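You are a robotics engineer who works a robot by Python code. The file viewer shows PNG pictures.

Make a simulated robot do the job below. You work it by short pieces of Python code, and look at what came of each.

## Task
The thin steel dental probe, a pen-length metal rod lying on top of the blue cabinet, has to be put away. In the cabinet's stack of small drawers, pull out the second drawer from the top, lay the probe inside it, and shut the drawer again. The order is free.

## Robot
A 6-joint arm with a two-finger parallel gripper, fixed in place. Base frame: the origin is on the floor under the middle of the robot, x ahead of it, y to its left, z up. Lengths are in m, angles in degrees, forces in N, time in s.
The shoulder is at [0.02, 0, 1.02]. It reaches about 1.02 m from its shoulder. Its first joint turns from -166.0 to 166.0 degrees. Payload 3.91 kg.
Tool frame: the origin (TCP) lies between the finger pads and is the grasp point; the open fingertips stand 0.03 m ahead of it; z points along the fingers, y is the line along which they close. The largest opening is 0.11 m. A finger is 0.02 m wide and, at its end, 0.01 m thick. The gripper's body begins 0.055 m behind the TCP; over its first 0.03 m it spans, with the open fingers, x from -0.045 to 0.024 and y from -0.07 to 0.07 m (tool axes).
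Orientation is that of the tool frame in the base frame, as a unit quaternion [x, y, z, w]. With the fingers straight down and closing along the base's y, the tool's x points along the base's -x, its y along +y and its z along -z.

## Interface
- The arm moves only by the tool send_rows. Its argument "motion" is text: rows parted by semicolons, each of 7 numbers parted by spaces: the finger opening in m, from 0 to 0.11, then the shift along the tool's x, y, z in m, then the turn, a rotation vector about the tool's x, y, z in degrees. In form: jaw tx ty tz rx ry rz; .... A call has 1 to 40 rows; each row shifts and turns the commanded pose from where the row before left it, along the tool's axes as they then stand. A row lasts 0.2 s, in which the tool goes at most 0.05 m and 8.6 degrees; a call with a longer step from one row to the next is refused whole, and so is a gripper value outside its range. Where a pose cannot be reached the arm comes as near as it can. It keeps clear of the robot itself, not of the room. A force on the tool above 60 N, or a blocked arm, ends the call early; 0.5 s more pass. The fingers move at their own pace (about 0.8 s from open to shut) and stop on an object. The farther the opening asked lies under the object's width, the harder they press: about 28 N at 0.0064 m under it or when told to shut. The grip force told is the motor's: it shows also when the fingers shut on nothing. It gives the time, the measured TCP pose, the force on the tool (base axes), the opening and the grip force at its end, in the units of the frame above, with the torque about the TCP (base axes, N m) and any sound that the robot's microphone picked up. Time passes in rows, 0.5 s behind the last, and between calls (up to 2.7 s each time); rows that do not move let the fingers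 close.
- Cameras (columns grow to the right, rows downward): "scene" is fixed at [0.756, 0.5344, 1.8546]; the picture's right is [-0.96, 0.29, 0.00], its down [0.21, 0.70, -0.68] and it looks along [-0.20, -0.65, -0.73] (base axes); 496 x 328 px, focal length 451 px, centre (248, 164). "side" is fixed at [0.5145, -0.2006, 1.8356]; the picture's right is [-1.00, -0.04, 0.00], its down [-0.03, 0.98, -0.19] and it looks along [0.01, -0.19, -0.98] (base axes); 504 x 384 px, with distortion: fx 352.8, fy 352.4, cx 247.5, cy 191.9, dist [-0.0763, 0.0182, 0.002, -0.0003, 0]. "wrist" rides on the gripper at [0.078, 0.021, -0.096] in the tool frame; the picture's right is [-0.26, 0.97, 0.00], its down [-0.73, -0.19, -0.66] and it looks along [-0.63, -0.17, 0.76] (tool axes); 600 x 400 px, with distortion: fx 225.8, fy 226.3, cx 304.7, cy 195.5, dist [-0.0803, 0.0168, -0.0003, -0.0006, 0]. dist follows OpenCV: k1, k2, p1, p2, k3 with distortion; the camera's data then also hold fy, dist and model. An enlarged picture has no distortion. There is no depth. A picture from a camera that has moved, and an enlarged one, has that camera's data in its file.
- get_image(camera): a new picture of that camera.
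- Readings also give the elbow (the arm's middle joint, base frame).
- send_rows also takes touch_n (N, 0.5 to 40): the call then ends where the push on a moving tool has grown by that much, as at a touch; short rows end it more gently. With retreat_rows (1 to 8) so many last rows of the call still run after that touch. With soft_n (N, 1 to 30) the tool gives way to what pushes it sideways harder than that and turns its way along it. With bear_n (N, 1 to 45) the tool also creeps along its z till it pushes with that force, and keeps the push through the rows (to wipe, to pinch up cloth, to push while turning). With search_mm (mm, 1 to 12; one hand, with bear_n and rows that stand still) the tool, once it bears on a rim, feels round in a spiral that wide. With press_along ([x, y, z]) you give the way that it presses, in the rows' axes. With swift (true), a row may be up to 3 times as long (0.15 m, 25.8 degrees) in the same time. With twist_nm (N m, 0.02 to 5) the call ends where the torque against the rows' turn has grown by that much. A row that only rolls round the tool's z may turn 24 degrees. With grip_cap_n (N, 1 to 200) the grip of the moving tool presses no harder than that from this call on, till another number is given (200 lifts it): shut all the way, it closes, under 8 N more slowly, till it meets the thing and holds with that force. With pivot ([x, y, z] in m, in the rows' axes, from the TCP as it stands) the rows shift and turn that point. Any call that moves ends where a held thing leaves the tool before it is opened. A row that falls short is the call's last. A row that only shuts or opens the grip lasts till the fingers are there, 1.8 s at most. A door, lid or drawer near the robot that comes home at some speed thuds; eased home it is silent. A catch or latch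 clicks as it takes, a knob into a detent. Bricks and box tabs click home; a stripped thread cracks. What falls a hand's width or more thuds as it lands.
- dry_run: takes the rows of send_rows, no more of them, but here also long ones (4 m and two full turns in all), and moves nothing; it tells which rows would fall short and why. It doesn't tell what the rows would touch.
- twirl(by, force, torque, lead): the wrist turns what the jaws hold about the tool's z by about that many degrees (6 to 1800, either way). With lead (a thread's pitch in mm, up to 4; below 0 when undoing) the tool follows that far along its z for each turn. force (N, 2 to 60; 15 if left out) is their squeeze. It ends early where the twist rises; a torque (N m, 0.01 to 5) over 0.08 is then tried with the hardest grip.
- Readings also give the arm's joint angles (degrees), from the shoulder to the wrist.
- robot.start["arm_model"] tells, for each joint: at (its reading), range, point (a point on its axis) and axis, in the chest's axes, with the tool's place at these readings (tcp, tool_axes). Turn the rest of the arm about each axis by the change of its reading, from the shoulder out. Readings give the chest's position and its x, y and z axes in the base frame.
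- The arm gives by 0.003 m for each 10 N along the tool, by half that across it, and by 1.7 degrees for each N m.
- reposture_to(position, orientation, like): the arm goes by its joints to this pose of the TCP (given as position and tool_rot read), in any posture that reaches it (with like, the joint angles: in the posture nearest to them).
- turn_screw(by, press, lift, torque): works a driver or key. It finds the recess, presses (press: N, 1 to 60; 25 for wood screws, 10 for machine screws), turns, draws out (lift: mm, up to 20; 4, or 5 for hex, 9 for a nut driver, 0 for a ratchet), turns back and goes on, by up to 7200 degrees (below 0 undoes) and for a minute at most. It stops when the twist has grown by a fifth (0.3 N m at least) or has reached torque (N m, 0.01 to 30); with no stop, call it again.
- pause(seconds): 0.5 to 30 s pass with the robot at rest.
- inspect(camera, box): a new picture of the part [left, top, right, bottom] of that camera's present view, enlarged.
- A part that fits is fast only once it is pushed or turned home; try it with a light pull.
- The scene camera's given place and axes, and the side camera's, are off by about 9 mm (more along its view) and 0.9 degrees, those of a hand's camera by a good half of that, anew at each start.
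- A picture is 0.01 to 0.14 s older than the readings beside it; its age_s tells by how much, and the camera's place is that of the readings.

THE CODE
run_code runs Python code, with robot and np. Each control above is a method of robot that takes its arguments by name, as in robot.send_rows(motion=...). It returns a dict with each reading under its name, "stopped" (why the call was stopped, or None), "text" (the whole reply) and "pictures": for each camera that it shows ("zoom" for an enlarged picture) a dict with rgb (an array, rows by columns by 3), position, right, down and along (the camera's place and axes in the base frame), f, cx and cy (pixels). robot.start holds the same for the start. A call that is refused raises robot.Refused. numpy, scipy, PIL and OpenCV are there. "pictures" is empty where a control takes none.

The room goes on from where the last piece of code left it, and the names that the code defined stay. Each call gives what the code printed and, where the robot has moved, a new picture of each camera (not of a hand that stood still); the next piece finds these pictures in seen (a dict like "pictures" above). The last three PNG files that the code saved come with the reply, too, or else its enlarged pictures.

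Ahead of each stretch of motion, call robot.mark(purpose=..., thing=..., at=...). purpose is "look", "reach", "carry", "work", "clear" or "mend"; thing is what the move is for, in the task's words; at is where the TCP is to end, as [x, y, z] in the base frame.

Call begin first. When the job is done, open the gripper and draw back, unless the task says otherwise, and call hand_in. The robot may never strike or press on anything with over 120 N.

Request:
begin()

```text
The code runs in /workdir/runs/start0.
time: 0.0
position: [0.2749, -0.4647, 1.0235]
tool_rot: [-0.001, 1.0, 0.0, 0.0]
contact_force: [0.3, 0.6, -0.1]
wrist_torque: [-0.02, 0.0, 0.04]
width: 0.1098
gripper_force: 0.1
joint angles: [61.2, 28.0, 0.0, 83.8, -0.1, 68.2, -61.2]
elbow: [0.1018, -0.1505, 1.4092]
chest position: [-0.0002, -0.0004, 1.0185]
chest axes: [[1.0, 0.0004, 0.0], [-0.0004, 1.0, 0.0], [0.0, 0.0, 1.0]]
at 0 s; pictures: scene, wrist, side
```

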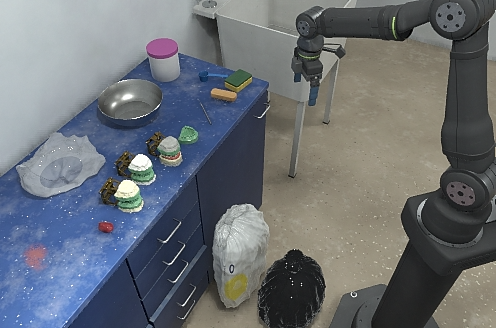

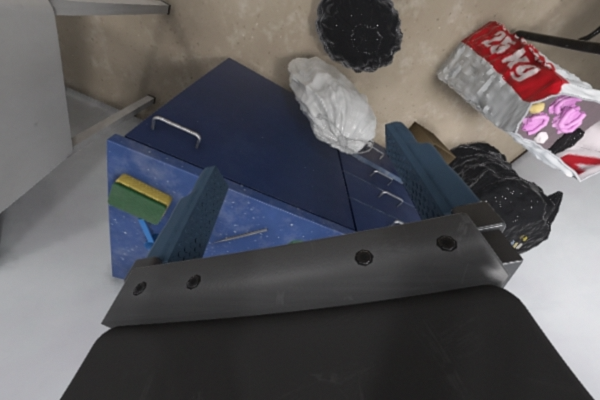

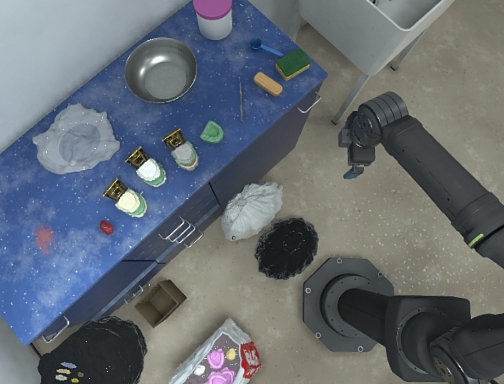

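```python
from PIL import Image
import pprint
s=robot.start
print(s.keys())
for k,v in s.items():
    if k not in('pictures',): pprint.pprint({k:v})
for k,p in s['pictures'].items():
    print(k,{a:b for a,b in p.items() if a!='rgb'})
def save(p,name,sc=1):
    im=Image.fromarray(np.asarray(p['rgb']).astype(np.uint8))
    if sc!=1: im=im.resize((int(im.width*sc),int(im.height*sc)),Image.LANCZOS)
    im.save(name)
z1=robot.inspect(camera='scene',box=[110,190,250,328])
z2=robot.inspect(camera='side',box=[130,190,230,280])
z3=robot.inspect(camera='side',box=[195,55,295,145])
for i,z in enumerate([z1,z2,z3]):
    p=z['pictures']['zoom']; print({a:b for a,b in p.items() if a!='rgb'},p['rgb'].shape); save(p,f'z{i}.png')
```

```text
dict_keys(['stopped', 'text', 'time', 'position', 'tool_rot', 'contact_force', 'wrist_torque', 'width', 'gripper_force', 'joint angles', 'elbow', 'chest position', 'chest axes', 'pictures', 'arm_model'])
{'stopped': None}
{'text': 'time: 0.0\n'
         'position: [0.2749, -0.4647, 1.0235]\n'
         'tool_rot: [-0.001, 1.0, 0.0, 0.0]\n'
         'contact_force: [0.3, 0.6, -0.1]\n'
         'wrist_torque: [-0.02, 0.0, 0.04]\n'
         'width: 0.1098\n'
         'gripper_force: 0.1\n'
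         'joint angles: [61.2, 28.0, 0.0, 83.8, -0.1, 68.2, -61.2]\n'
         'elbow: [0.1018, -0.1505, 1.4092]\n'
         'chest position: [-0.0002, -0.0004, 1.0185]\n'
         'chest axes: [[1.0, 0.0004, 0.0], [-0.0004, 1.0, 0.0], [0.0, 0.0, '
         '1.0]]'}
{'time': 0.0}
{'position': [0.2749, -0.4647, 1.0235]}
{'tool_rot': [-0.001, 1.0, 0.0, 0.0]}
{'contact_force': [0.3, 0.6, -0.1]}
{'wrist_torque': [-0.02, 0.0, 0.04]}
{'width': 0.1098}
{'gripper_force': 0.1}
{'joint angles': [61.2, 28.0, 0.0, 83.8, -0.1, 68.2, -61.2]}
{'elbow': [0.1018, -0.1505, 1.4092]}
{'chest position': [-0.0002, -0.0004, 1.0185]}
{'chest axes': [[1.0, 0.0004, 0.0], [-0.0004, 1.0, 0.0], [0.0, 0.0, 1.0]]}
{'arm_model': {'at': [61.21, 28.01, 0.0, 83.76, -0.06, 68.18, -61.18],
               'axis': [[0.0, 0.0, -1.0],
                        [0.8764, 0.4817, 0.0],
                        [0.0, 0.0, 0.0],
                        [0.8764, 0.4817, 0.0],
                        [0.4473, -0.8139, -0.3708],
                        [0.8762, 0.482, -0.0009],
                        [-0.0003, -0.0013, -1.0]],
               'point': [[0.02, 0.0, -0.17],
                         [0.02, 0.0, 0.0],
                         [0.0485, -0.0519, 0.1112],
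                         [0.1023, -0.1497, 0.3849],
                         [0.1542, -0.2441, 0.3096],
                         [0.2758, -0.4655, 0.2087],
                         [0.2758, -0.4655, 0.1387]],
               'range': [[-164.0, 164.0],
                         [-84.0, 118.0],
                         [0.0, 0.0],
                         [2.0, 152.0],
                         [-164.0, 164.0],
                         [-115.0, 115.0],
                         [-172.0, 172.0]],
               'slides': [False, False, False, False, False, False, False],
               'tcp': [0.2758, -0.4657, 0.0037],
               'tool_axes': [[-1.0, 0.0001, 0.0003],
                             [0.0001, 1.0, -0.0013],
                             [-0.0003, -0.0013, -1.0]]}}
scene {'position': array([0.756 , 0.5344, 1.8546]), 'right': array([-0.9562,  0.2928,  0.    ]), 'down': array([ 0.2137,  0.6977, -0.6837]), 'along': array([-0.2002, -0.6538, -0.7297]), 'f': 450.6, 'cx': 248.0, 'cy': 164.0, 'age_s': 0.043}
wrist {'position': array([ 0.1992, -0.4453,  1.1196]), 'right': array([ 0.2586,  0.966 , -0.0022]), 'down': array([ 0.73  , -0.194 ,  0.6554]), 'along': array([ 0.6327, -0.1711, -0.7553]), 'f': 225.8, 'cx': 304.7, 'cy': 195.5, 'fy': 226.3, 'dist': array([-0.0803,  0.0168, -0.0003, -0.0006,  0.    ]), 'model': 'radial', 'age_s': 0.056}
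side {'position': array([ 0.5145, -0.2006,  1.8356]), 'right': array([-0.9994, -0.0351,  0.    ]), 'down': array([-0.0345,  0.9817, -0.1871]), 'along': array([ 0.0066, -0.1869, -0.9823]), 'f': 352.8, 'cx': 247.5, 'cy': 191.9, 'fy': 352.4, 'dist': array([-0.0763,  0.0182,  0.002 , -0.0003,  0.    ]), 'model': 'radial', 'age_s': 0.039}
{'position': array([0.756 , 0.5344, 1.8546]), 'right': array([-0.9562,  0.2928,  0.    ]), 'down': array([ 0.2137,  0.6977, -0.6837]), 'along': array([-0.2002, -0.6538, -0.7297]), 'f': 1071.0, 'cx': 409.6, 'cy': -61.8, 'age_s': 0.043} (328, 496, 3)
{'position': array([ 0.5145, -0.2006,  1.8356]), 'right': array([-0.9994, -0.0351,  0.    ]), 'down': array([-0.0345,  0.9817, -0.1871]), 'along': array([ 0.0066, -0.1869, -0.9823]), 'f': 1482.7, 'cx': 538.3, 'cy': 8.3, 'age_s': 0.039} (383, 504, 3)
{'position': array([ 0.5145, -0.2006,  1.8356]), 'right': array([-0.9994, -0.0351,  0.    ]), 'down': array([-0.0345,  0.9817, -0.1871]), 'along': array([ 0.0066, -0.1869, -0.9823]), 'f': 1466.0, 'cx': 262.5, 'cy': 578.2, 'age_s': 0.039} (383, 504, 3)
at 0 s; pictures: z0.png, z1.png, z2.png
```

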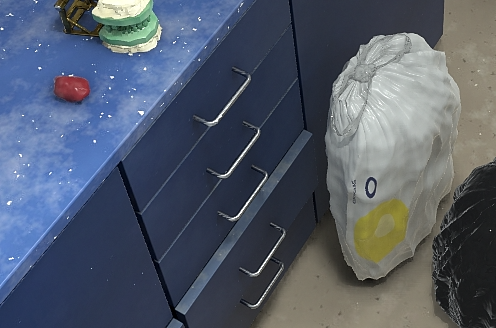

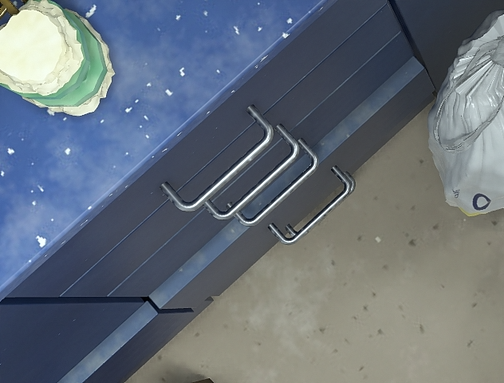

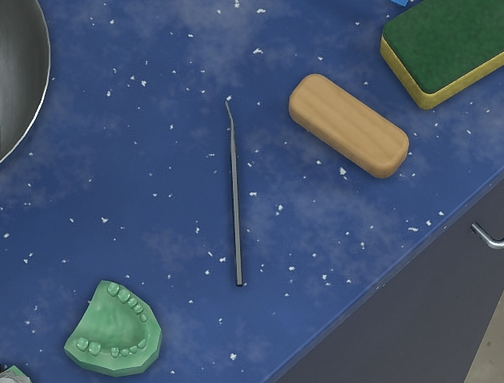

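```python
import cv2
from scipy.spatial.transform import Rotation as Rot
def ray(p,u,v):
    fx=p['f']; fy=p.get('fy',fx)
    if 'dist' in p and p['dist'] is not None:
        K=np.array([[fx,0,p['cx']],[0,fy,p['cy']],[0,0,1]])
        x,y=cv2.undistortPoints(np.array([[[u,v]]],float),K,np.array(p['dist'],float))[0,0]
    else: x=(u-p['cx'])/fx; y=(v-p['cy'])/fy
    d=x*np.array(p['right'])+y*np.array(p['down'])+np.array(p['along'])
    return np.array(p['position']),d/np.linalg.norm(d)
def proj(p,X):
    X=np.atleast_2d(X)-np.array(p['position'])
    c=np.stack([X@p['right'],X@p['down'],X@p['along']],1)
    fx=p['f']; fy=p.get('fy',fx)
    K=np.array([[fx,0,p['cx']],[0,fy,p['cy']],[0,0,1]])
    return cv2.projectPoints(c,np.zeros(3),np.zeros(3),K,np.array(p.get('dist',np.zeros(5)),float))[0][:,0]
def tri(*rs):
    A=np.zeros((3,3));b=np.zeros(3)
    for o,d in rs:
        M=np.eye(3)-np.outer(d,d);A+=M;b+=M@o
    X=np.linalg.solve(A,b)
    return X,[float(np.linalg.norm(np.cross(X-o,d))) for o,d in rs]
def onz(p,u,v,z):
    o,d=ray(p,u,v); return o+d*(z-o[2])/d[2]
def zoom(cam,box,name=None,sc=2):
    p=robot.inspect(camera=cam,box=box)['pictures']['zoom']
    if name: save(p,name,sc)
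    return p
np.set_printoptions(precision=4,suppress=True)
Sh=zoom('scene',[130,205,220,285],'a.png')
Dh=zoom('side',[140,205,224,265],'b.png')
Sp=zoom('scene',[180,75,280,141],'c.png')
for p in (Sh,Dh,Sp): print({a:b for a,b in p.items() if a in('f','cx','cy')},p['rgb'].shape)
```

```text
{'f': 1847.4, 'cx': 547.3, 'cy': -168.1} (328, 496, 3)
{'f': 2093.4, 'cx': 643.5, 'cy': -66.6} (383, 504, 3)
{'f': 2234.9, 'cx': 337.3, 'cy': 441.8} (328, 496, 3)
at 0 s; pictures: a.png, b.png, c.png
```

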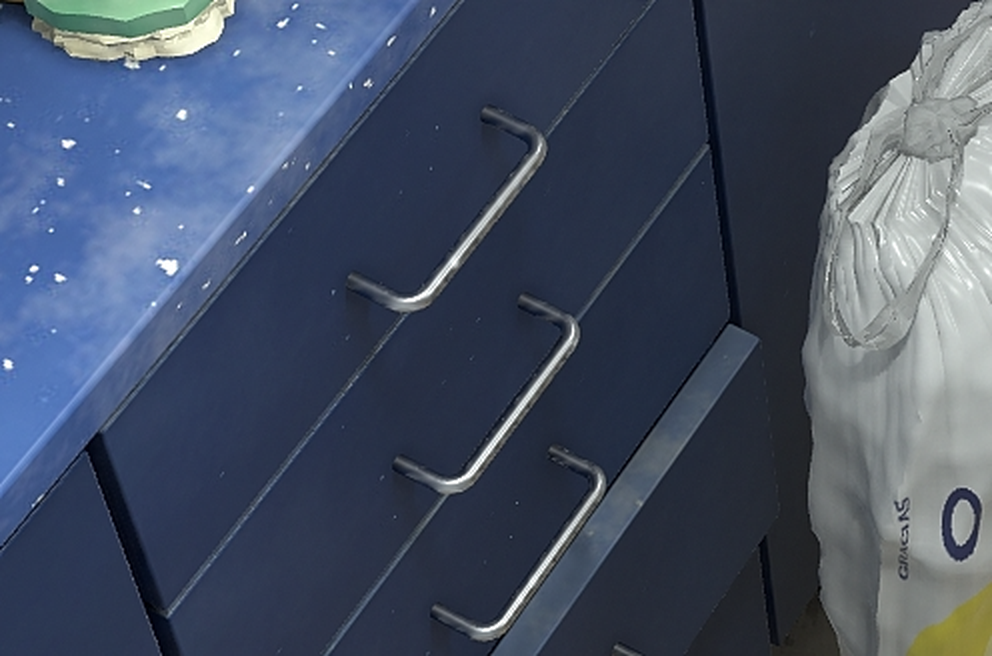

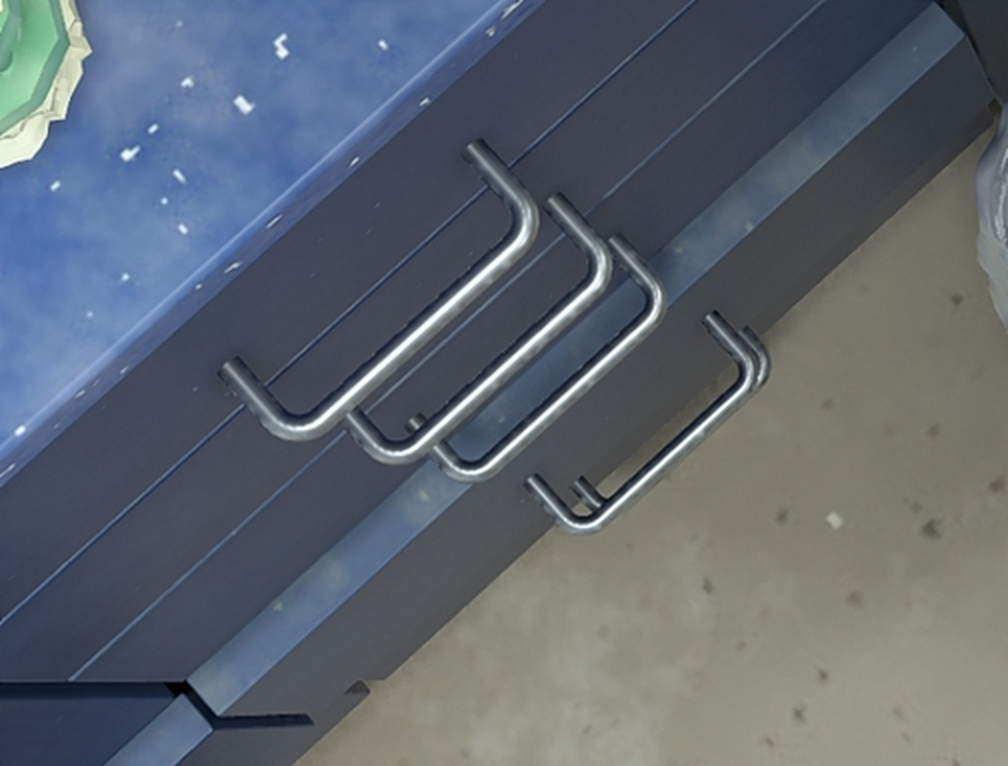

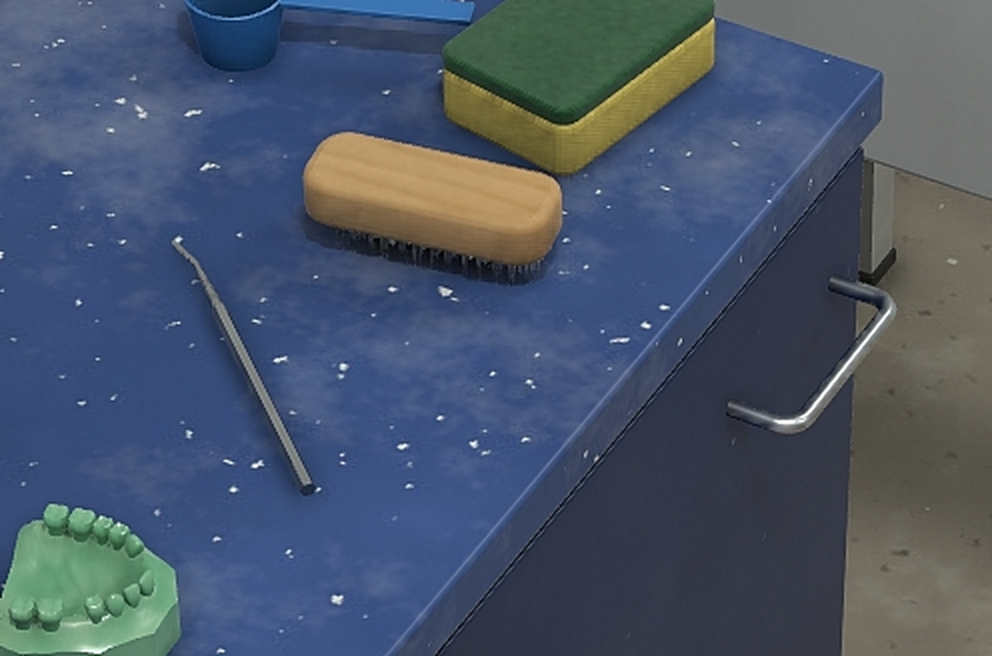

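```python
Dp=zoom('side',[215,50,331,138],'a.png')
Wz=zoom('wrist',[100,90,300,280],'b.png')
Wh=zoom('wrist',[320,130,440,240],'c.png')
def r2(p,U,V): return ray(p,U/2,V/2)
pairs={'h1R':((486,114),(474,148)),'h1L':((352,282),(229,366)),'h2R':((523,301),(554,201)),'h2L':((398,464),(351,415)),'h3R':((553,453),(616,241)),'h3L':((436,611),(414,422)),
'd4TRfront':((759,340),(966,37)),'d4TRback':((731,324),(934,3))}
for k,(a,b) in pairs.items():
    print(k,*tri(r2(Sh,*a),r2(Dh,*b)))
```

```text
h1R [ 0.7348 -0.3279  0.7199] [0.0022252558608608537, 0.0022252558608608745]
h1L [ 0.7954 -0.2675  0.7203] [0.002295645021594402, 0.002295645021594387]
h2R [ 0.7351 -0.3274  0.594 ] [0.0021543899041767713, 0.0021543899041769586]
h2L [ 0.7926 -0.263   0.5992] [0.0011823196281397703, 0.0011823196281397486]
h3R [ 0.7351 -0.3271  0.4784] [0.0018411903472326263, 0.0018411903472328856]
h3L [ 0.7957 -0.2664  0.4811] [0.0018444215853808809, 0.001844421585380888]
d4TRfront [ 0.6314 -0.4097  0.3958] [0.0022375560108794314, 0.0022375560108796]
d4TRback [ 0.6424 -0.4208  0.398 ] [0.002747710609671653, 0.002747710609671525]
at 0 s; pictures: a.png, b.png, c.png
```

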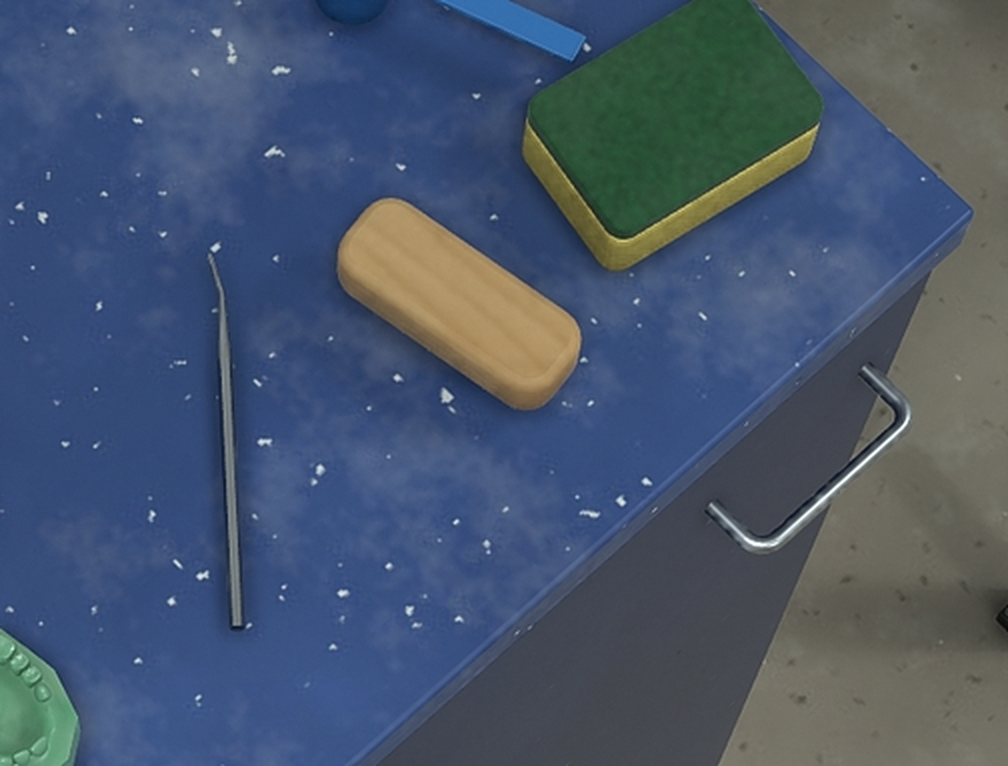

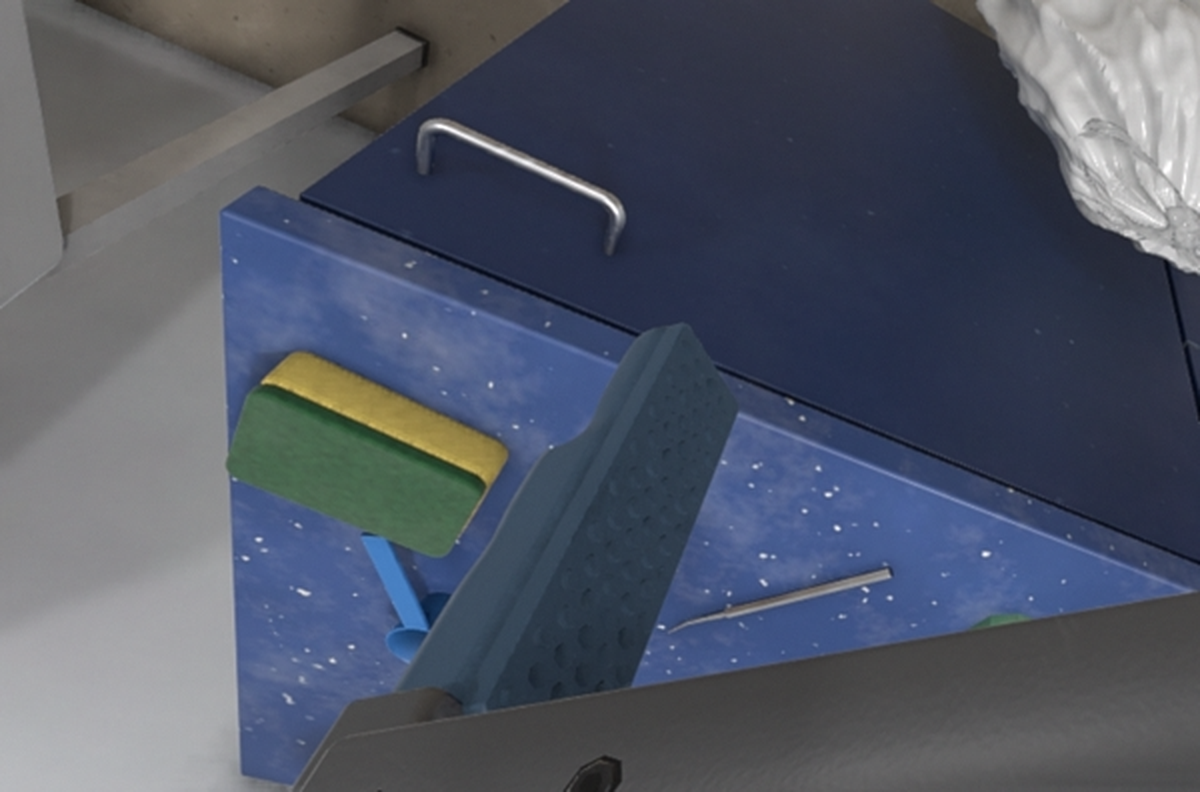

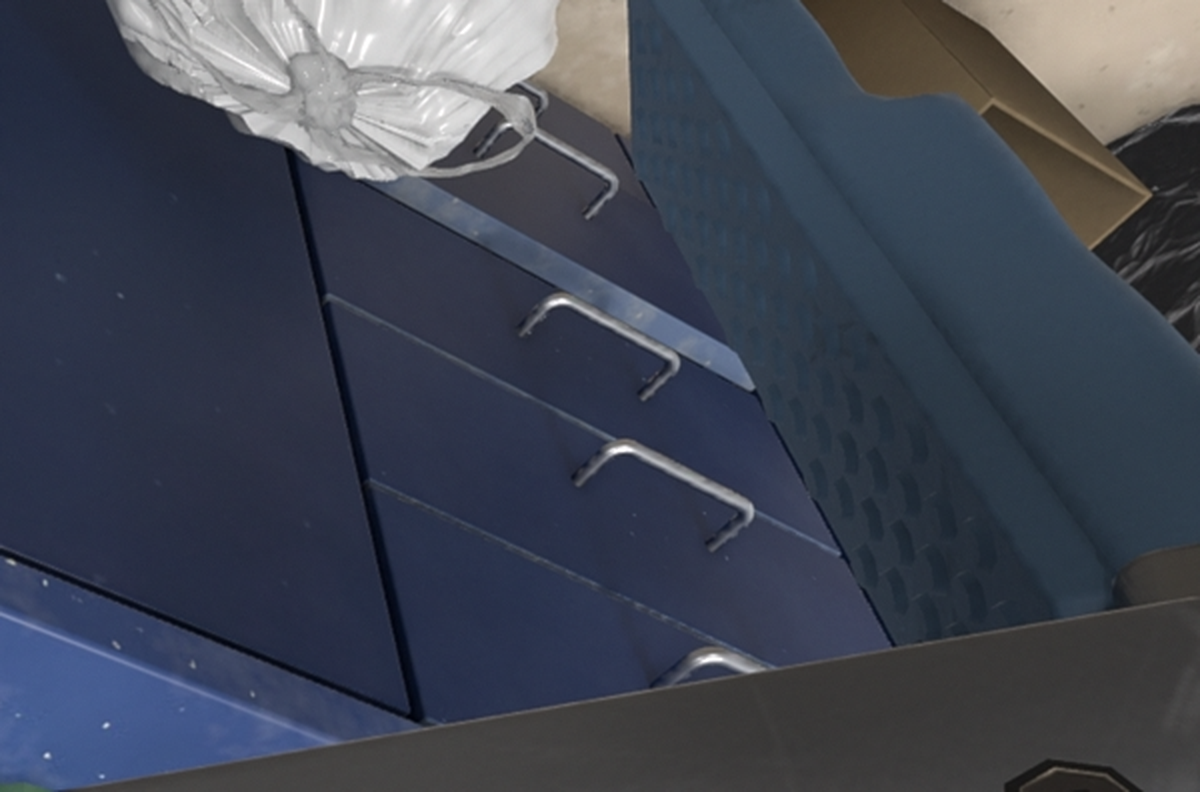

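```python
Sg=zoom('scene',[272,55,355,110],'a.png')
Dg=zoom('side',[320,125,404,189],'b.png')
Db=zoom('side',[285,245,425,360],'c.png')
def Rq(q): return Rot.from_quat(q).as_matrix()
R0=Rq(s['tool_rot']);P0=np.array(s['position'])
for t in ([0,0.055,0.03],[0,-0.055,0.03],[0,0,0],[0.078,0.021,-0.096]):
    X=P0+R0@t; print(t,proj(Sg,X)*2,proj(Dg,X)*2,proj(Wz,X)*2,proj(s['pictures']['wrist'],X))
print(proj(Db,[0,0,0])*2,proj(Db,[0,0,0.02])*2)
```

```text
[0, 0.055, 0.03] [[450.486  607.9718]] [[325.0903 610.1976]] [[1383.9451  219.3855]] [[392.507  139.6739]]
[0, -0.055, 0.03] [[289.8568 351.5995]] [[314.7655 114.469 ]] [[744.0159 367.1633]] [[230.0659 176.9775]]
[0, 0, 0] [[378.6232 381.855 ]] [[360.4811 316.9497]] [[1044.0224  411.5326]] [[306.6094 188.263 ]]
[0.078, 0.021, -0.096] [[750.5529  50.5524]] [[943.9795 281.9766]] [[ 617.5077 1530.5983]] [[206.3074 451.4596]]
[[446.4314 371.7591]] [[453.7149 374.9541]]
at 0 s; pictures: a.png, b.png, c.png
```

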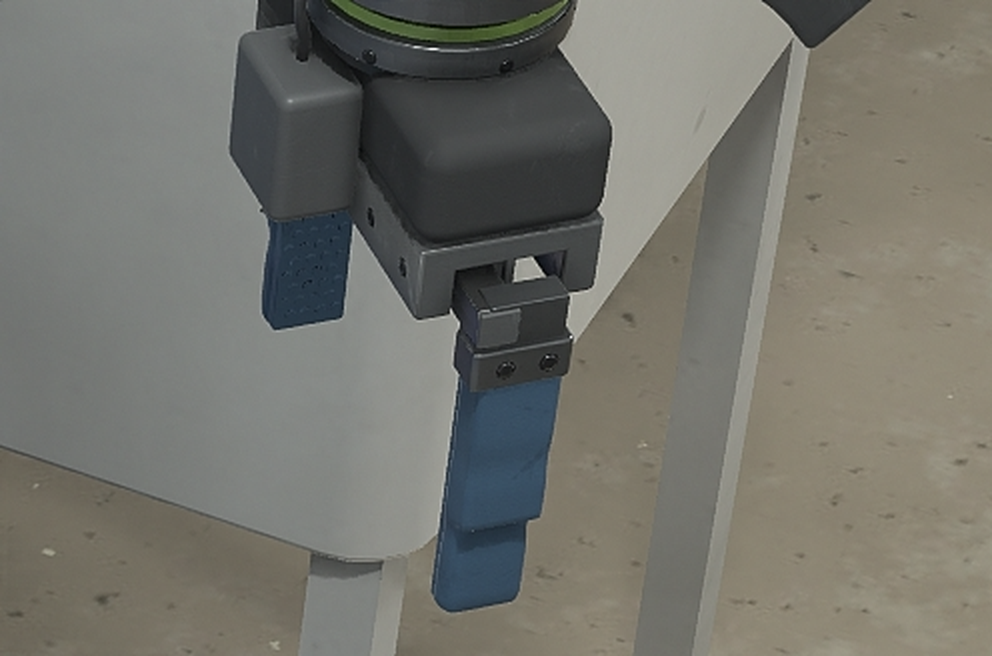

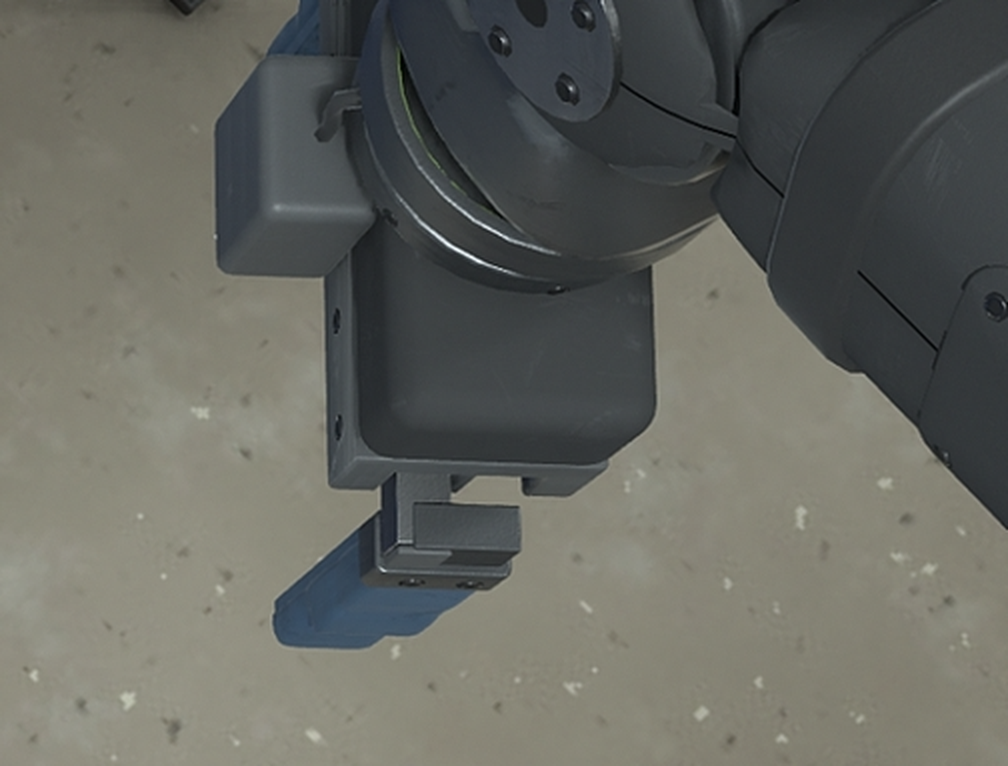

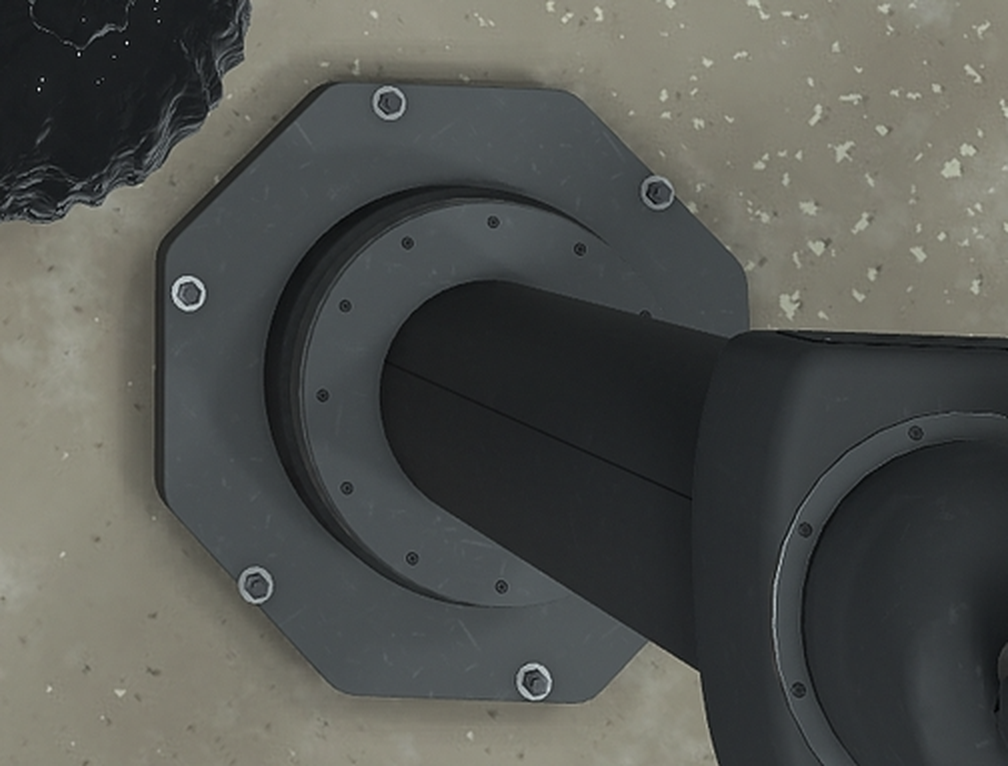

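```python
Wf=zoom('wrist',[350,100,470,180],'a.png')
Sl=zoom('scene',[0,190,180,310],'b.png')
Dl=zoom('side',[10,190,170,312],'c.png')
for t in ([0.01,0.055,0.03],[-0.01,0.055,0.03],[0.01,-0.055,0.03],[-0.01,-0.055,0.03]):
    X=P0+R0@t; print(t,proj(Sg,X)*2,proj(Dg,X)*2,proj(Wz,X)*2,proj(Wf,X)*2)
for p in (Wf,Wz,Wh): print({a:b for a,b in p.items() if a!='rgb'})
```

```text
[0.01, 0.055, 0.03] [[487.596  600.4082]] [[372.5591 611.7266]] [[1383.2566  159.7197]] [[405.0249 266.646 ]]
[-0.01, 0.055, 0.03] [[413.2643 615.5582]] [[277.6282 608.6687]] [[1384.5729  273.7855]] [[408.1646 538.7091]]
[0.01, -0.055, 0.03] [[325.3116 344.7848]] [[361.1311 115.9277]] [[716.3675 321.3047]] [[-1185.5998   652.0489]]
[-0.01, -0.055, 0.03] [[254.3008 358.4338]] [[268.4064 113.0105]] [[769.5092 409.4476]] [[-1058.8492   862.2822]]
{'position': array([ 0.1992, -0.4453,  1.1196]), 'right': array([ 0.2586,  0.966 , -0.0022]), 'down': array([ 0.73  , -0.194 ,  0.6554]), 'along': array([ 0.6327, -0.1711, -0.7553]), 'f': 1046.6, 'cx': -210.9, 'cy': 467.1, 'age_s': 0.056}
{'position': array([ 0.1992, -0.4453,  1.1196]), 'right': array([ 0.2586,  0.966 , -0.0022]), 'down': array([ 0.73  , -0.194 ,  0.6554]), 'along': array([ 0.6327, -0.1711, -0.7553]), 'f': 438.8, 'cx': 518.3, 'cy': 219.8, 'age_s': 0.056}
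{'position': array([ 0.1992, -0.4453,  1.1196]), 'right': array([ 0.2586,  0.966 , -0.0022]), 'down': array([ 0.73  , -0.194 ,  0.6554]), 'along': array([ 0.6327, -0.1711, -0.7553]), 'f': 786.3, 'cx': 28.9, 'cy': 235.7, 'age_s': 0.056}
at 0 s; pictures: a.png, b.png, c.png
```

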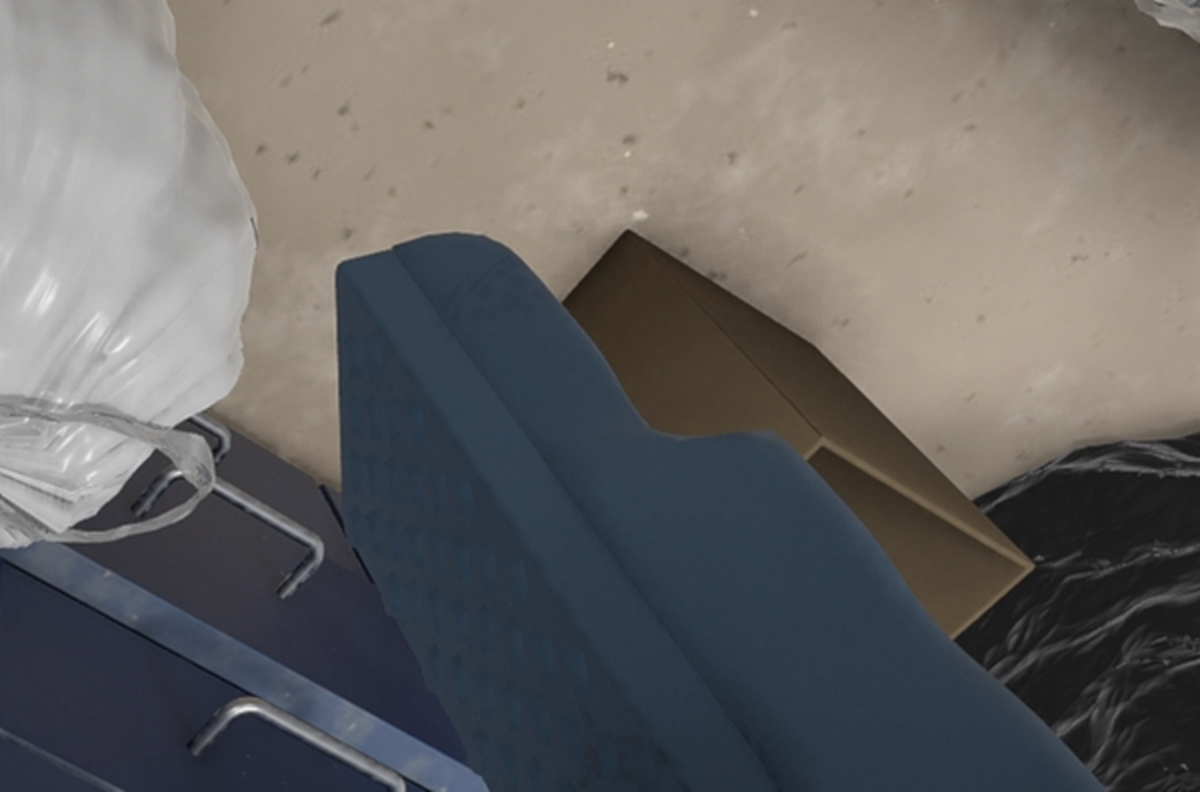

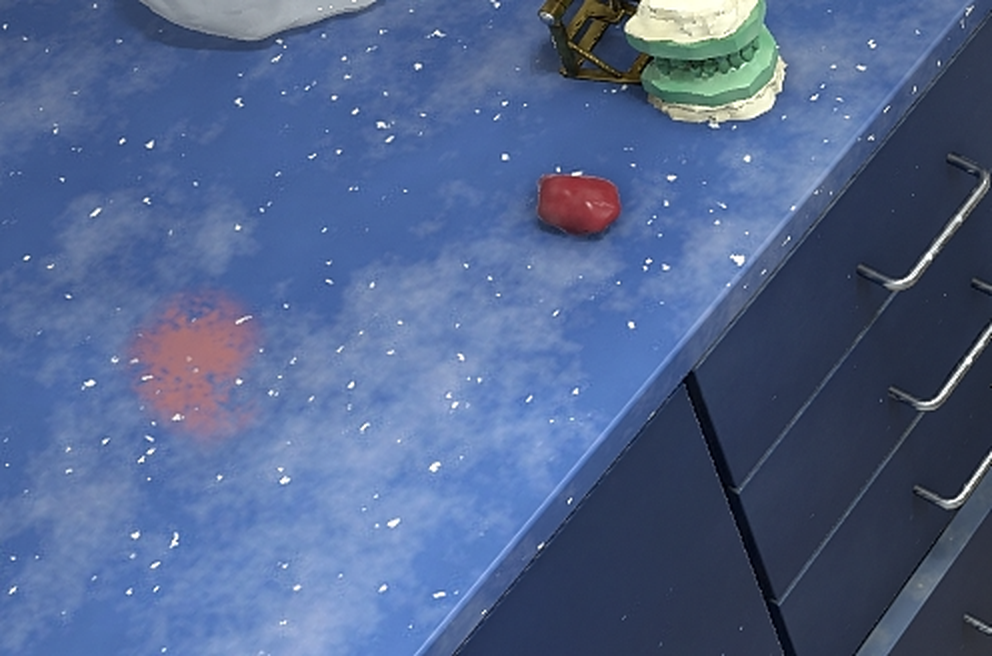

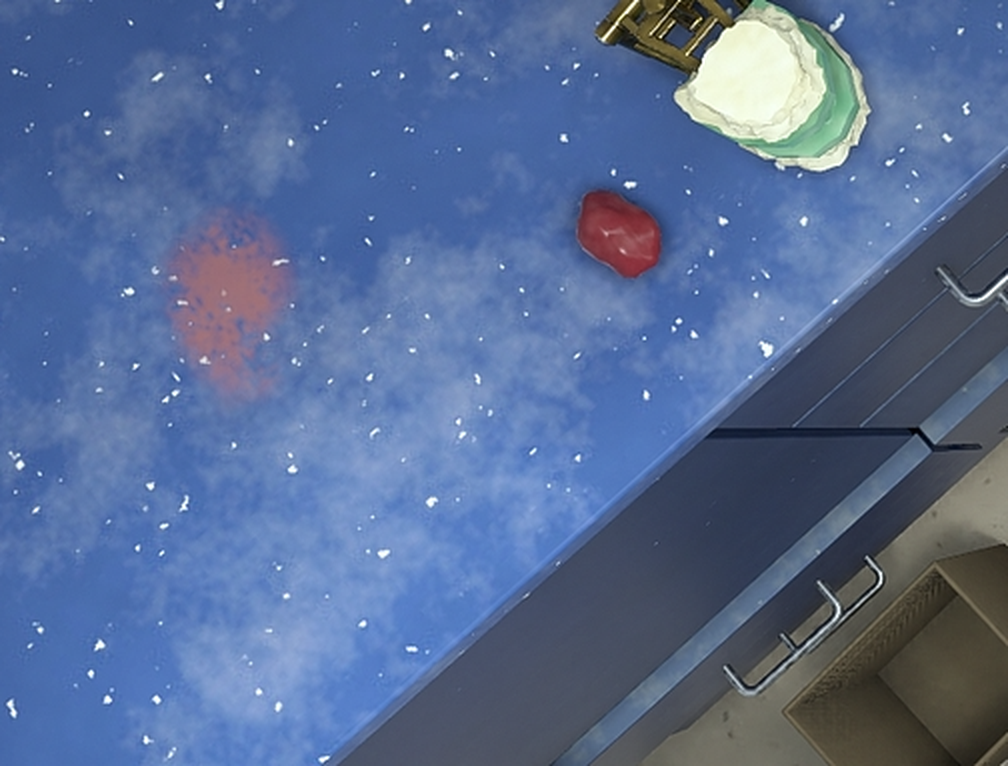

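```python
from scipy.optimize import least_squares
for p in (Sh,Sp,Sg,Sl): p['cam']='scene'
for p in (Dh,Dp,Dg,Db,Dl): p['cam']='side'
for p in (Wz,Wh,Wf): p['cam']='wrist'
CAMS=['scene','side','wrist']
ERR={c:np.zeros(6) for c in CAMS}
def corr(p,err=None,cam=None):
    e=(ERR if err is None else err)[cam or p['cam']]
    M=np.stack([p['right'],p['down'],p['along']],1)
    U,_,Vt=np.linalg.svd(M); M=U@Vt
    q=dict(p); q['position']=np.array(p['position'])+M@e[:3]
    M2=M@Rot.from_rotvec(e[3:]).as_matrix()
    q['right'],q['down'],q['along']=M2.T
    return q
# name: (list of (pic,U,V,sigma px at 2x)), kind
OBS={
'corner':([(Sp,880,72,3),(Dp,971,211,3),(Wz,221,212,3)],'free'),
'dhR':([(Sp,832,284,3),(Dp,865,372,3),(Wz,424,172,3)],'free'),
'dhL':([(Sp,731,408,3),(Dp,712,508,3),(Wz,610,251,3)],'free'),
'butt':([(Sp,307,489,2),(Dp,237,627,2),(Wz,890,573,2)],'free'),
'tip':([(Sp,174,243,3),(Dp,210,255,3),(Wz,669,632,3)],'free'),
's1':([(Sp,337,599,1.5),(Dp,199,697,1.5),(Wz,986,553,1.5)],'top'),
's2':([(Sp,445,291,1.5),(Dp,446,396,1.5)],'top'),
's3':([(Sp,620,341,1.5),(Dp,589,514,1.5)],'top'),
's4':([(Sp,343,368,1.5),(Dp,320,469,1.5),(Wz,764,556,1.5)],'top'),
's5':([(Sp,280,359,1.5),(Dp,264,441,1.5),(Wz,764,583,1.5)],'top'),
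's6':([(Sp,403,446,1.5),(Dp,342,593,1.5),(Wz,838,527,1.5)],'top'),
's7':([(Sp,474,443,1.5),(Dp,409,610,1.5),(Wz,828,494,1.5)],'top'),
's8':([(Sp,209,166,1.5),(Dp,274,152,1.5)],'top'),
's9':([(Sp,666,188,1.5),(Dp,702,316,1.5),(Wz,490,384,1.5)],'top'),
's10':([(Sp,736,144,1.5),(Dp,792,273,1.5)],'top'),
'l1':([(Sl,738,259,1.5),(Dl,766,348,1.5)],'top'),
'l2':([(Sl,434,467,1.5),(Dl,431,502,1.5)],'top'),
'l3':([(Sl,393,522,1.5),(Dl,383,553,1.5)],'top'),
'l4':([(Sl,284,480,1.5),(Dl,292,469,1.5)],'top'),
'l5':([(Sl,89,383,1.5),(Dl,128,292,1.5)],'top'),
'l6':([(Sl,505,157,1.5),(Dl,563,137,1.5)],'top'),
'l7':([(Sl,96,212,1.5),(Dl,157,77,1.5)],'top'),
'l8':([(Sl,439,594,1.5),(Dl,411,649,1.5)],'top'),
'l9':([(Sl,135,535,1.5),(Dl,150,486,1.5)],'top'),
'h1R':([(Sh,486,114,3),(Dh,474,148,3)],'free'),
'h1L':([(Sh,352,282,3),(Dh,229,366,3)],'free'),
'h2R':([(Sh,523,301,3),(Dh,554,201,3),(Wh,577,482,3)],'free'),
'h2L':([(Sh,398,464,3),(Wh,712,546,3)],'free'),
'h3R':([(Sh,553,453,3),(Dh,616,241,3),(Wh,524,332,3)],'free'),
'h3L':([(Sh,436,611,3),(Dh,414,422,3),(Wh,644,396,3)],'free'),
'd3TR':([(Sh,708,145,3),(Wh,326,297,3)],'free'),
'f1':([(Sg,343,319,6),(Wz,686,323,4)],P0+R0@[0.009,-0.055,0.03]),
'f2':([(Sg,274,329,6),(Wz,740,408,4)],P0+R0@[-0.009,-0.055,0.03]),
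'f3':([(Wf,337,263,8)],P0+R0@[0.009,0.055,0.03]),
'f4':([(Wf,343,520,12),(Sg,433,592,6),(Dg,273,604,6)],P0+R0@[-0.009,0.055,0.03]),
'base':([(Db,459.6,384,4)],np.array([0,0,0.025])),
}
def BA(OBS,verbose=True):
    names=[k for k,(o,kind) in OBS.items() if isinstance(kind,str)]
    X0=[tri(*[r2(corr(p),U,V) for p,U,V,_ in OBS[k][0]])[0] for k in names]
    x0=np.concatenate([np.concatenate([ERR[c] for c in CAMS]),[0.83],np.ravel(X0)])
    sig={'scene':[.006,.006,.01]+[np.radians(.6)]*3,'side':[.006,.006,.01]+[np.radians(.6)]*3,'wrist':[.0035,.0035,.005]+[np.radians(.35)]*3}
    def res(x,show=False):
        err={c:x[6*i:6*i+6] for i,c in enumerate(CAMS)}; zt=x[18]; X=dict(zip(names,x[19:].reshape(-1,3)))
        r=[err[c]/sig[c] for c in CAMS]; cache={}
        for k,(o,kind) in OBS.items():
            P=X[k] if k in X else kind
            rr=[]
            for p,U,V,sg in o:
                if id(p) not in cache: cache[id(p)]=corr(p,err)
                d=proj(cache[id(p)],P)[0]*2-[U,V]; r.append(d/sg); rr.append(d.round(1))
            if isinstance(kind,str) and kind=='top': r.append([(P[2]-zt)/0.0003])
            if show: print(k,P,*rr)
        for a,b in (('h1R','h2R'),('h2R','h3R'),('h1L','h2L'),('h2L','h3L')): r.append((X[a]-X[b])[:2]/0.001)
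        for a,b in (('h1R','h1L'),('h2R','h2L'),('h3R','h3L'),('dhR','dhL')): r.append([(X[a]-X[b])[2]/0.001])
        return np.concatenate(r)
    sol=least_squares(res,x0,loss='soft_l1',f_scale=2,x_scale=0.01)
    res(sol.x,verbose)
    for i,c in enumerate(CAMS): ERR[c]=sol.x[6*i:6*i+6].copy(); print(c,ERR[c][:3],np.degrees(ERR[c][3:]))
    cov=np.linalg.inv(sol.jac.T@sol.jac); sd=np.sqrt(np.diag(cov))
    X=dict(zip(names,sol.x[19:].reshape(-1,3))); SD=dict(zip(names,sd[19:].reshape(-1,3)))
    print('ztop',sol.x[18],sd[18],'sd h2R',SD['h2R'],'butt',SD['butt'])
    return X,sol.x[18]
X,ZT=BA(OBS)
```

```text
corner [ 0.2714 -0.7932  0.7973] [0.6 0.3] [ 0.5 -1.1] [0.9 0.3]
dhR [ 0.2968 -0.767   0.7191] [ 1.  -1.2] [-1.  -1.5] [ 2.2 -1.5]
dhL [ 0.3574 -0.7066  0.7192] [ 0.5 -0.3] [-0.6 -0.8] [ 0.9 -0.6]
butt [ 0.5411 -0.6168  0.8014] [ 0.7 -0.3] [-0.9 -0.4] [ 0.4 -0.5]
tip [ 0.5566 -0.7632  0.801 ] [ 1.  -0.4] [-1.3  0.1] [-0.3 -0.5]
s1 [ 0.5455 -0.564   0.7981] [-5.5 -1.3] [19.8 70.6] [-1.8  3.1]
s2 [ 0.4669 -0.7111  0.7982] [0.4 0.4] [-0.3 -0.4]
s3 [ 0.4133 -0.6661  0.7982] [0. 0.] [-0. -0.]
s4 [ 0.5129 -0.6802  0.7982] [ 0.5 -0.9] [-1.   0.7] [-0.5 -0.3]
s5 [ 0.5337 -0.6908  0.7982] [0.4 0.2] [-0.6  0.1] [-0.7 -0.2]
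s6 [ 0.5029 -0.6323  0.7982] [0.1 0.7] [0.2 0.1] [-0.8  0.7]
s7 [ 0.4784 -0.6267  0.7983] [0.2 0.8] [-0.1 -0.4] [-0.2  0. ]
s8 [ 0.5338 -0.8077  0.7982] [0.4 0.1] [-0.3 -0.2]
s9 [ 0.3721 -0.7464  0.7982] [-0.2  0.4] [ 0.5 -0.4] [0.3 0.2]
s10 [ 0.3389 -0.7647  0.7982] [-0.   0.1] [ 0.  -0.1]
l1 [ 0.8503 -0.2251  0.7982] [ 0.2 -0.3] [-0.2  0.2]
l2 [ 1.0022 -0.1479  0.7982] [0.4 0. ] [-0.4 -0.1]
l3 [ 1.0218 -0.1239  0.7982] [0.2 0.3] [-0.1 -0.3]
l4 [ 1.0702 -0.161   0.7982] [ 0.3 -0. ] [-0.4 -0. ]
l5 [ 1.1608 -0.2419  0.7982] [-0.   0.5] [ 0.2 -0.4]
l6 [ 0.9595 -0.3236  0.7982] [-0.2 -0.6] [0.1 0.4]
l7 [ 1.1626 -0.347   0.7982] [-0.5  0.1] [ 0.5 -0. ]
l8 [ 1.0029 -0.0809  0.7982] [0.1 0.4] [-0.  -0.4]
l9 [ 1.1364 -0.151   0.7982] [0.1 0.3] [-0.1 -0.2]
h1R [ 0.7343 -0.333   0.6967] [0.7 0.6] [-0.7 -0.4]
h1L [ 0.7955 -0.2722  0.6966] [-0.3 -0.2] [-0.   0.1]
h2R [ 0.7345 -0.333   0.5688] [-0.2 -0.3] [-0.1 -0.4] [ 1.6 -1.9]
h2L [ 0.7956 -0.2723  0.5687] [-0.1 -0.3] [1. 0.]
h3R [ 0.7344 -0.3327  0.4517] [-0.2 -0.6] [-0.5  0.5] [-1.5 -0.4]
h3L [ 0.7957 -0.2721  0.4516] [-0.9  0.1] [ 1.1 -0.6] [0.7 0.2]
d3TR [ 0.6407 -0.4291  0.512 ] [-1.3 -1.1] [ 0.9 -1.6]
f1 [ 0.266  -0.5197  0.9935] [-3.5 -0.2] [3.  2.2]
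f2 [ 0.284  -0.5197  0.9935] [1.3 1.6] [-0.1 -3.1]
f3 [ 0.2658 -0.4097  0.9935] [0.  1.3]
f4 [ 0.2838 -0.4097  0.9935] [ 3.4 -8.1] [-0.2 -3.3] [ 4.3 -5.3]
base [0.    0.    0.025] [-3.9 -1.2]
scene [0.0004 0.0049 0.0036] [-0.1078 -0.0995 -0.4625]
side [0.0039 0.0036 0.0138] [0.1782 0.0509 0.1183]
wrist [ 0.0044 -0.0001  0.0013] [-0.1784  0.0478  0.4022]
ztop 0.7982223918953292 0.0022614296345850713 sd h2R [0.0027 0.0019 0.004 ] butt [0.0018 0.0018 0.0024]
at 0 s; pictures: none, as the robot has not moved
```

```python
OBS['s1']=([(Sp,337,599,1.5),(Wz,986,553,1.5)],'top')
X,ZT=BA(OBS,False)
pts=np.array([X[k][:2] for k in('dhR','dhL','h1R','h1L','h2R','h2L')])
tt=np.linalg.svd(pts-pts.mean(0))[2][0]; tt*=np.sign(tt[0]); T=np.array([*tt,0]); N=np.array([-tt[1],tt[0],0]); Z=np.array([0,0,1.])
H0=(X['h2R']+X['h2L'])/2
print(T,N,H0,np.degrees(np.arctan2(T[1],T[0])),X['butt'],X['tip'])
def cab(P): d=np.asarray(P)-H0; return np.array([d@T,d@N,P[2]])
def onplane(p,U,V,P,n):
    o,d=r2(corr(p),U,V); return o+d*((P-o)@n)/(d@n)
print('bar2',cab(onplane(Sh,520,407,H0,Z)),cab(onplane(Dh,510,360,H0,Z)),cab(onplane(Wh,688,476,H0,Z)))
print('bar1',cab(onplane(Sh,483,226,X['h1R'],Z)),cab(onplane(Dh,424,331,X['h1R'],Z)))
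for nm,a in {'d2 top left':(Sh,167,614),'d3 top right':(Sh,708,145),'d1 top left':(Sh,103,434),'d3 top left':(Sl,778,603),'d2 top right':(Wh,369,482)}.items():
    print(nm,cab(onplane(*a,H0,N)))
print('counter edge',cab(X['corner']),cab(onplane(Sh,200,262,np.array([0,0,ZT]),Z)))
Sb=zoom('scene',[195,190,345,328],'a.png'); Sb['cam']='scene'
Dbag=zoom('side',[205,170,335,285],'b.png'); Dbag['cam']='side'
```

```text
scene [0.0011 0.0045 0.0029] [-0.1215 -0.1343 -0.4319]
side [0.0034 0.0031 0.0134] [0.1689 0.061  0.1313]
wrist [ 0.0045 -0.0002  0.0013] [-0.1927  0.0146  0.3766]
ztop 0.798229095744205 0.0022304027240248603 sd h2R [0.0027 0.0019 0.0039] butt [0.0018 0.0018 0.0024]
[0.7102 0.704  0.    ] [-0.704   0.7102  0.    ] [ 0.7655 -0.303   0.5683] 44.74974363962485 [ 0.5413 -0.6171  0.8013] [ 0.5568 -0.7636  0.801 ]
bar2 [-0.0013  0.0275  0.5683] [-0.0022  0.027   0.5683] [-0.0005  0.0275  0.5683]
bar1 [-0.0005  0.0284  0.6965] [-0.0013  0.0285  0.6965]
d2 top left [ 0.1655 -0.      0.6454]
d3 top right [-0.1753 -0.      0.5149]
d1 top left [ 0.165  -0.      0.7665]
d3 top left [ 0.1656 -0.      0.5149]
d2 top right [-0.1801  0.      0.6466]
counter edge [-0.6964 -0.0007  0.797 ] [0.1089 0.0038 0.7982]
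at 0 s; pictures: a.png, b.png
```

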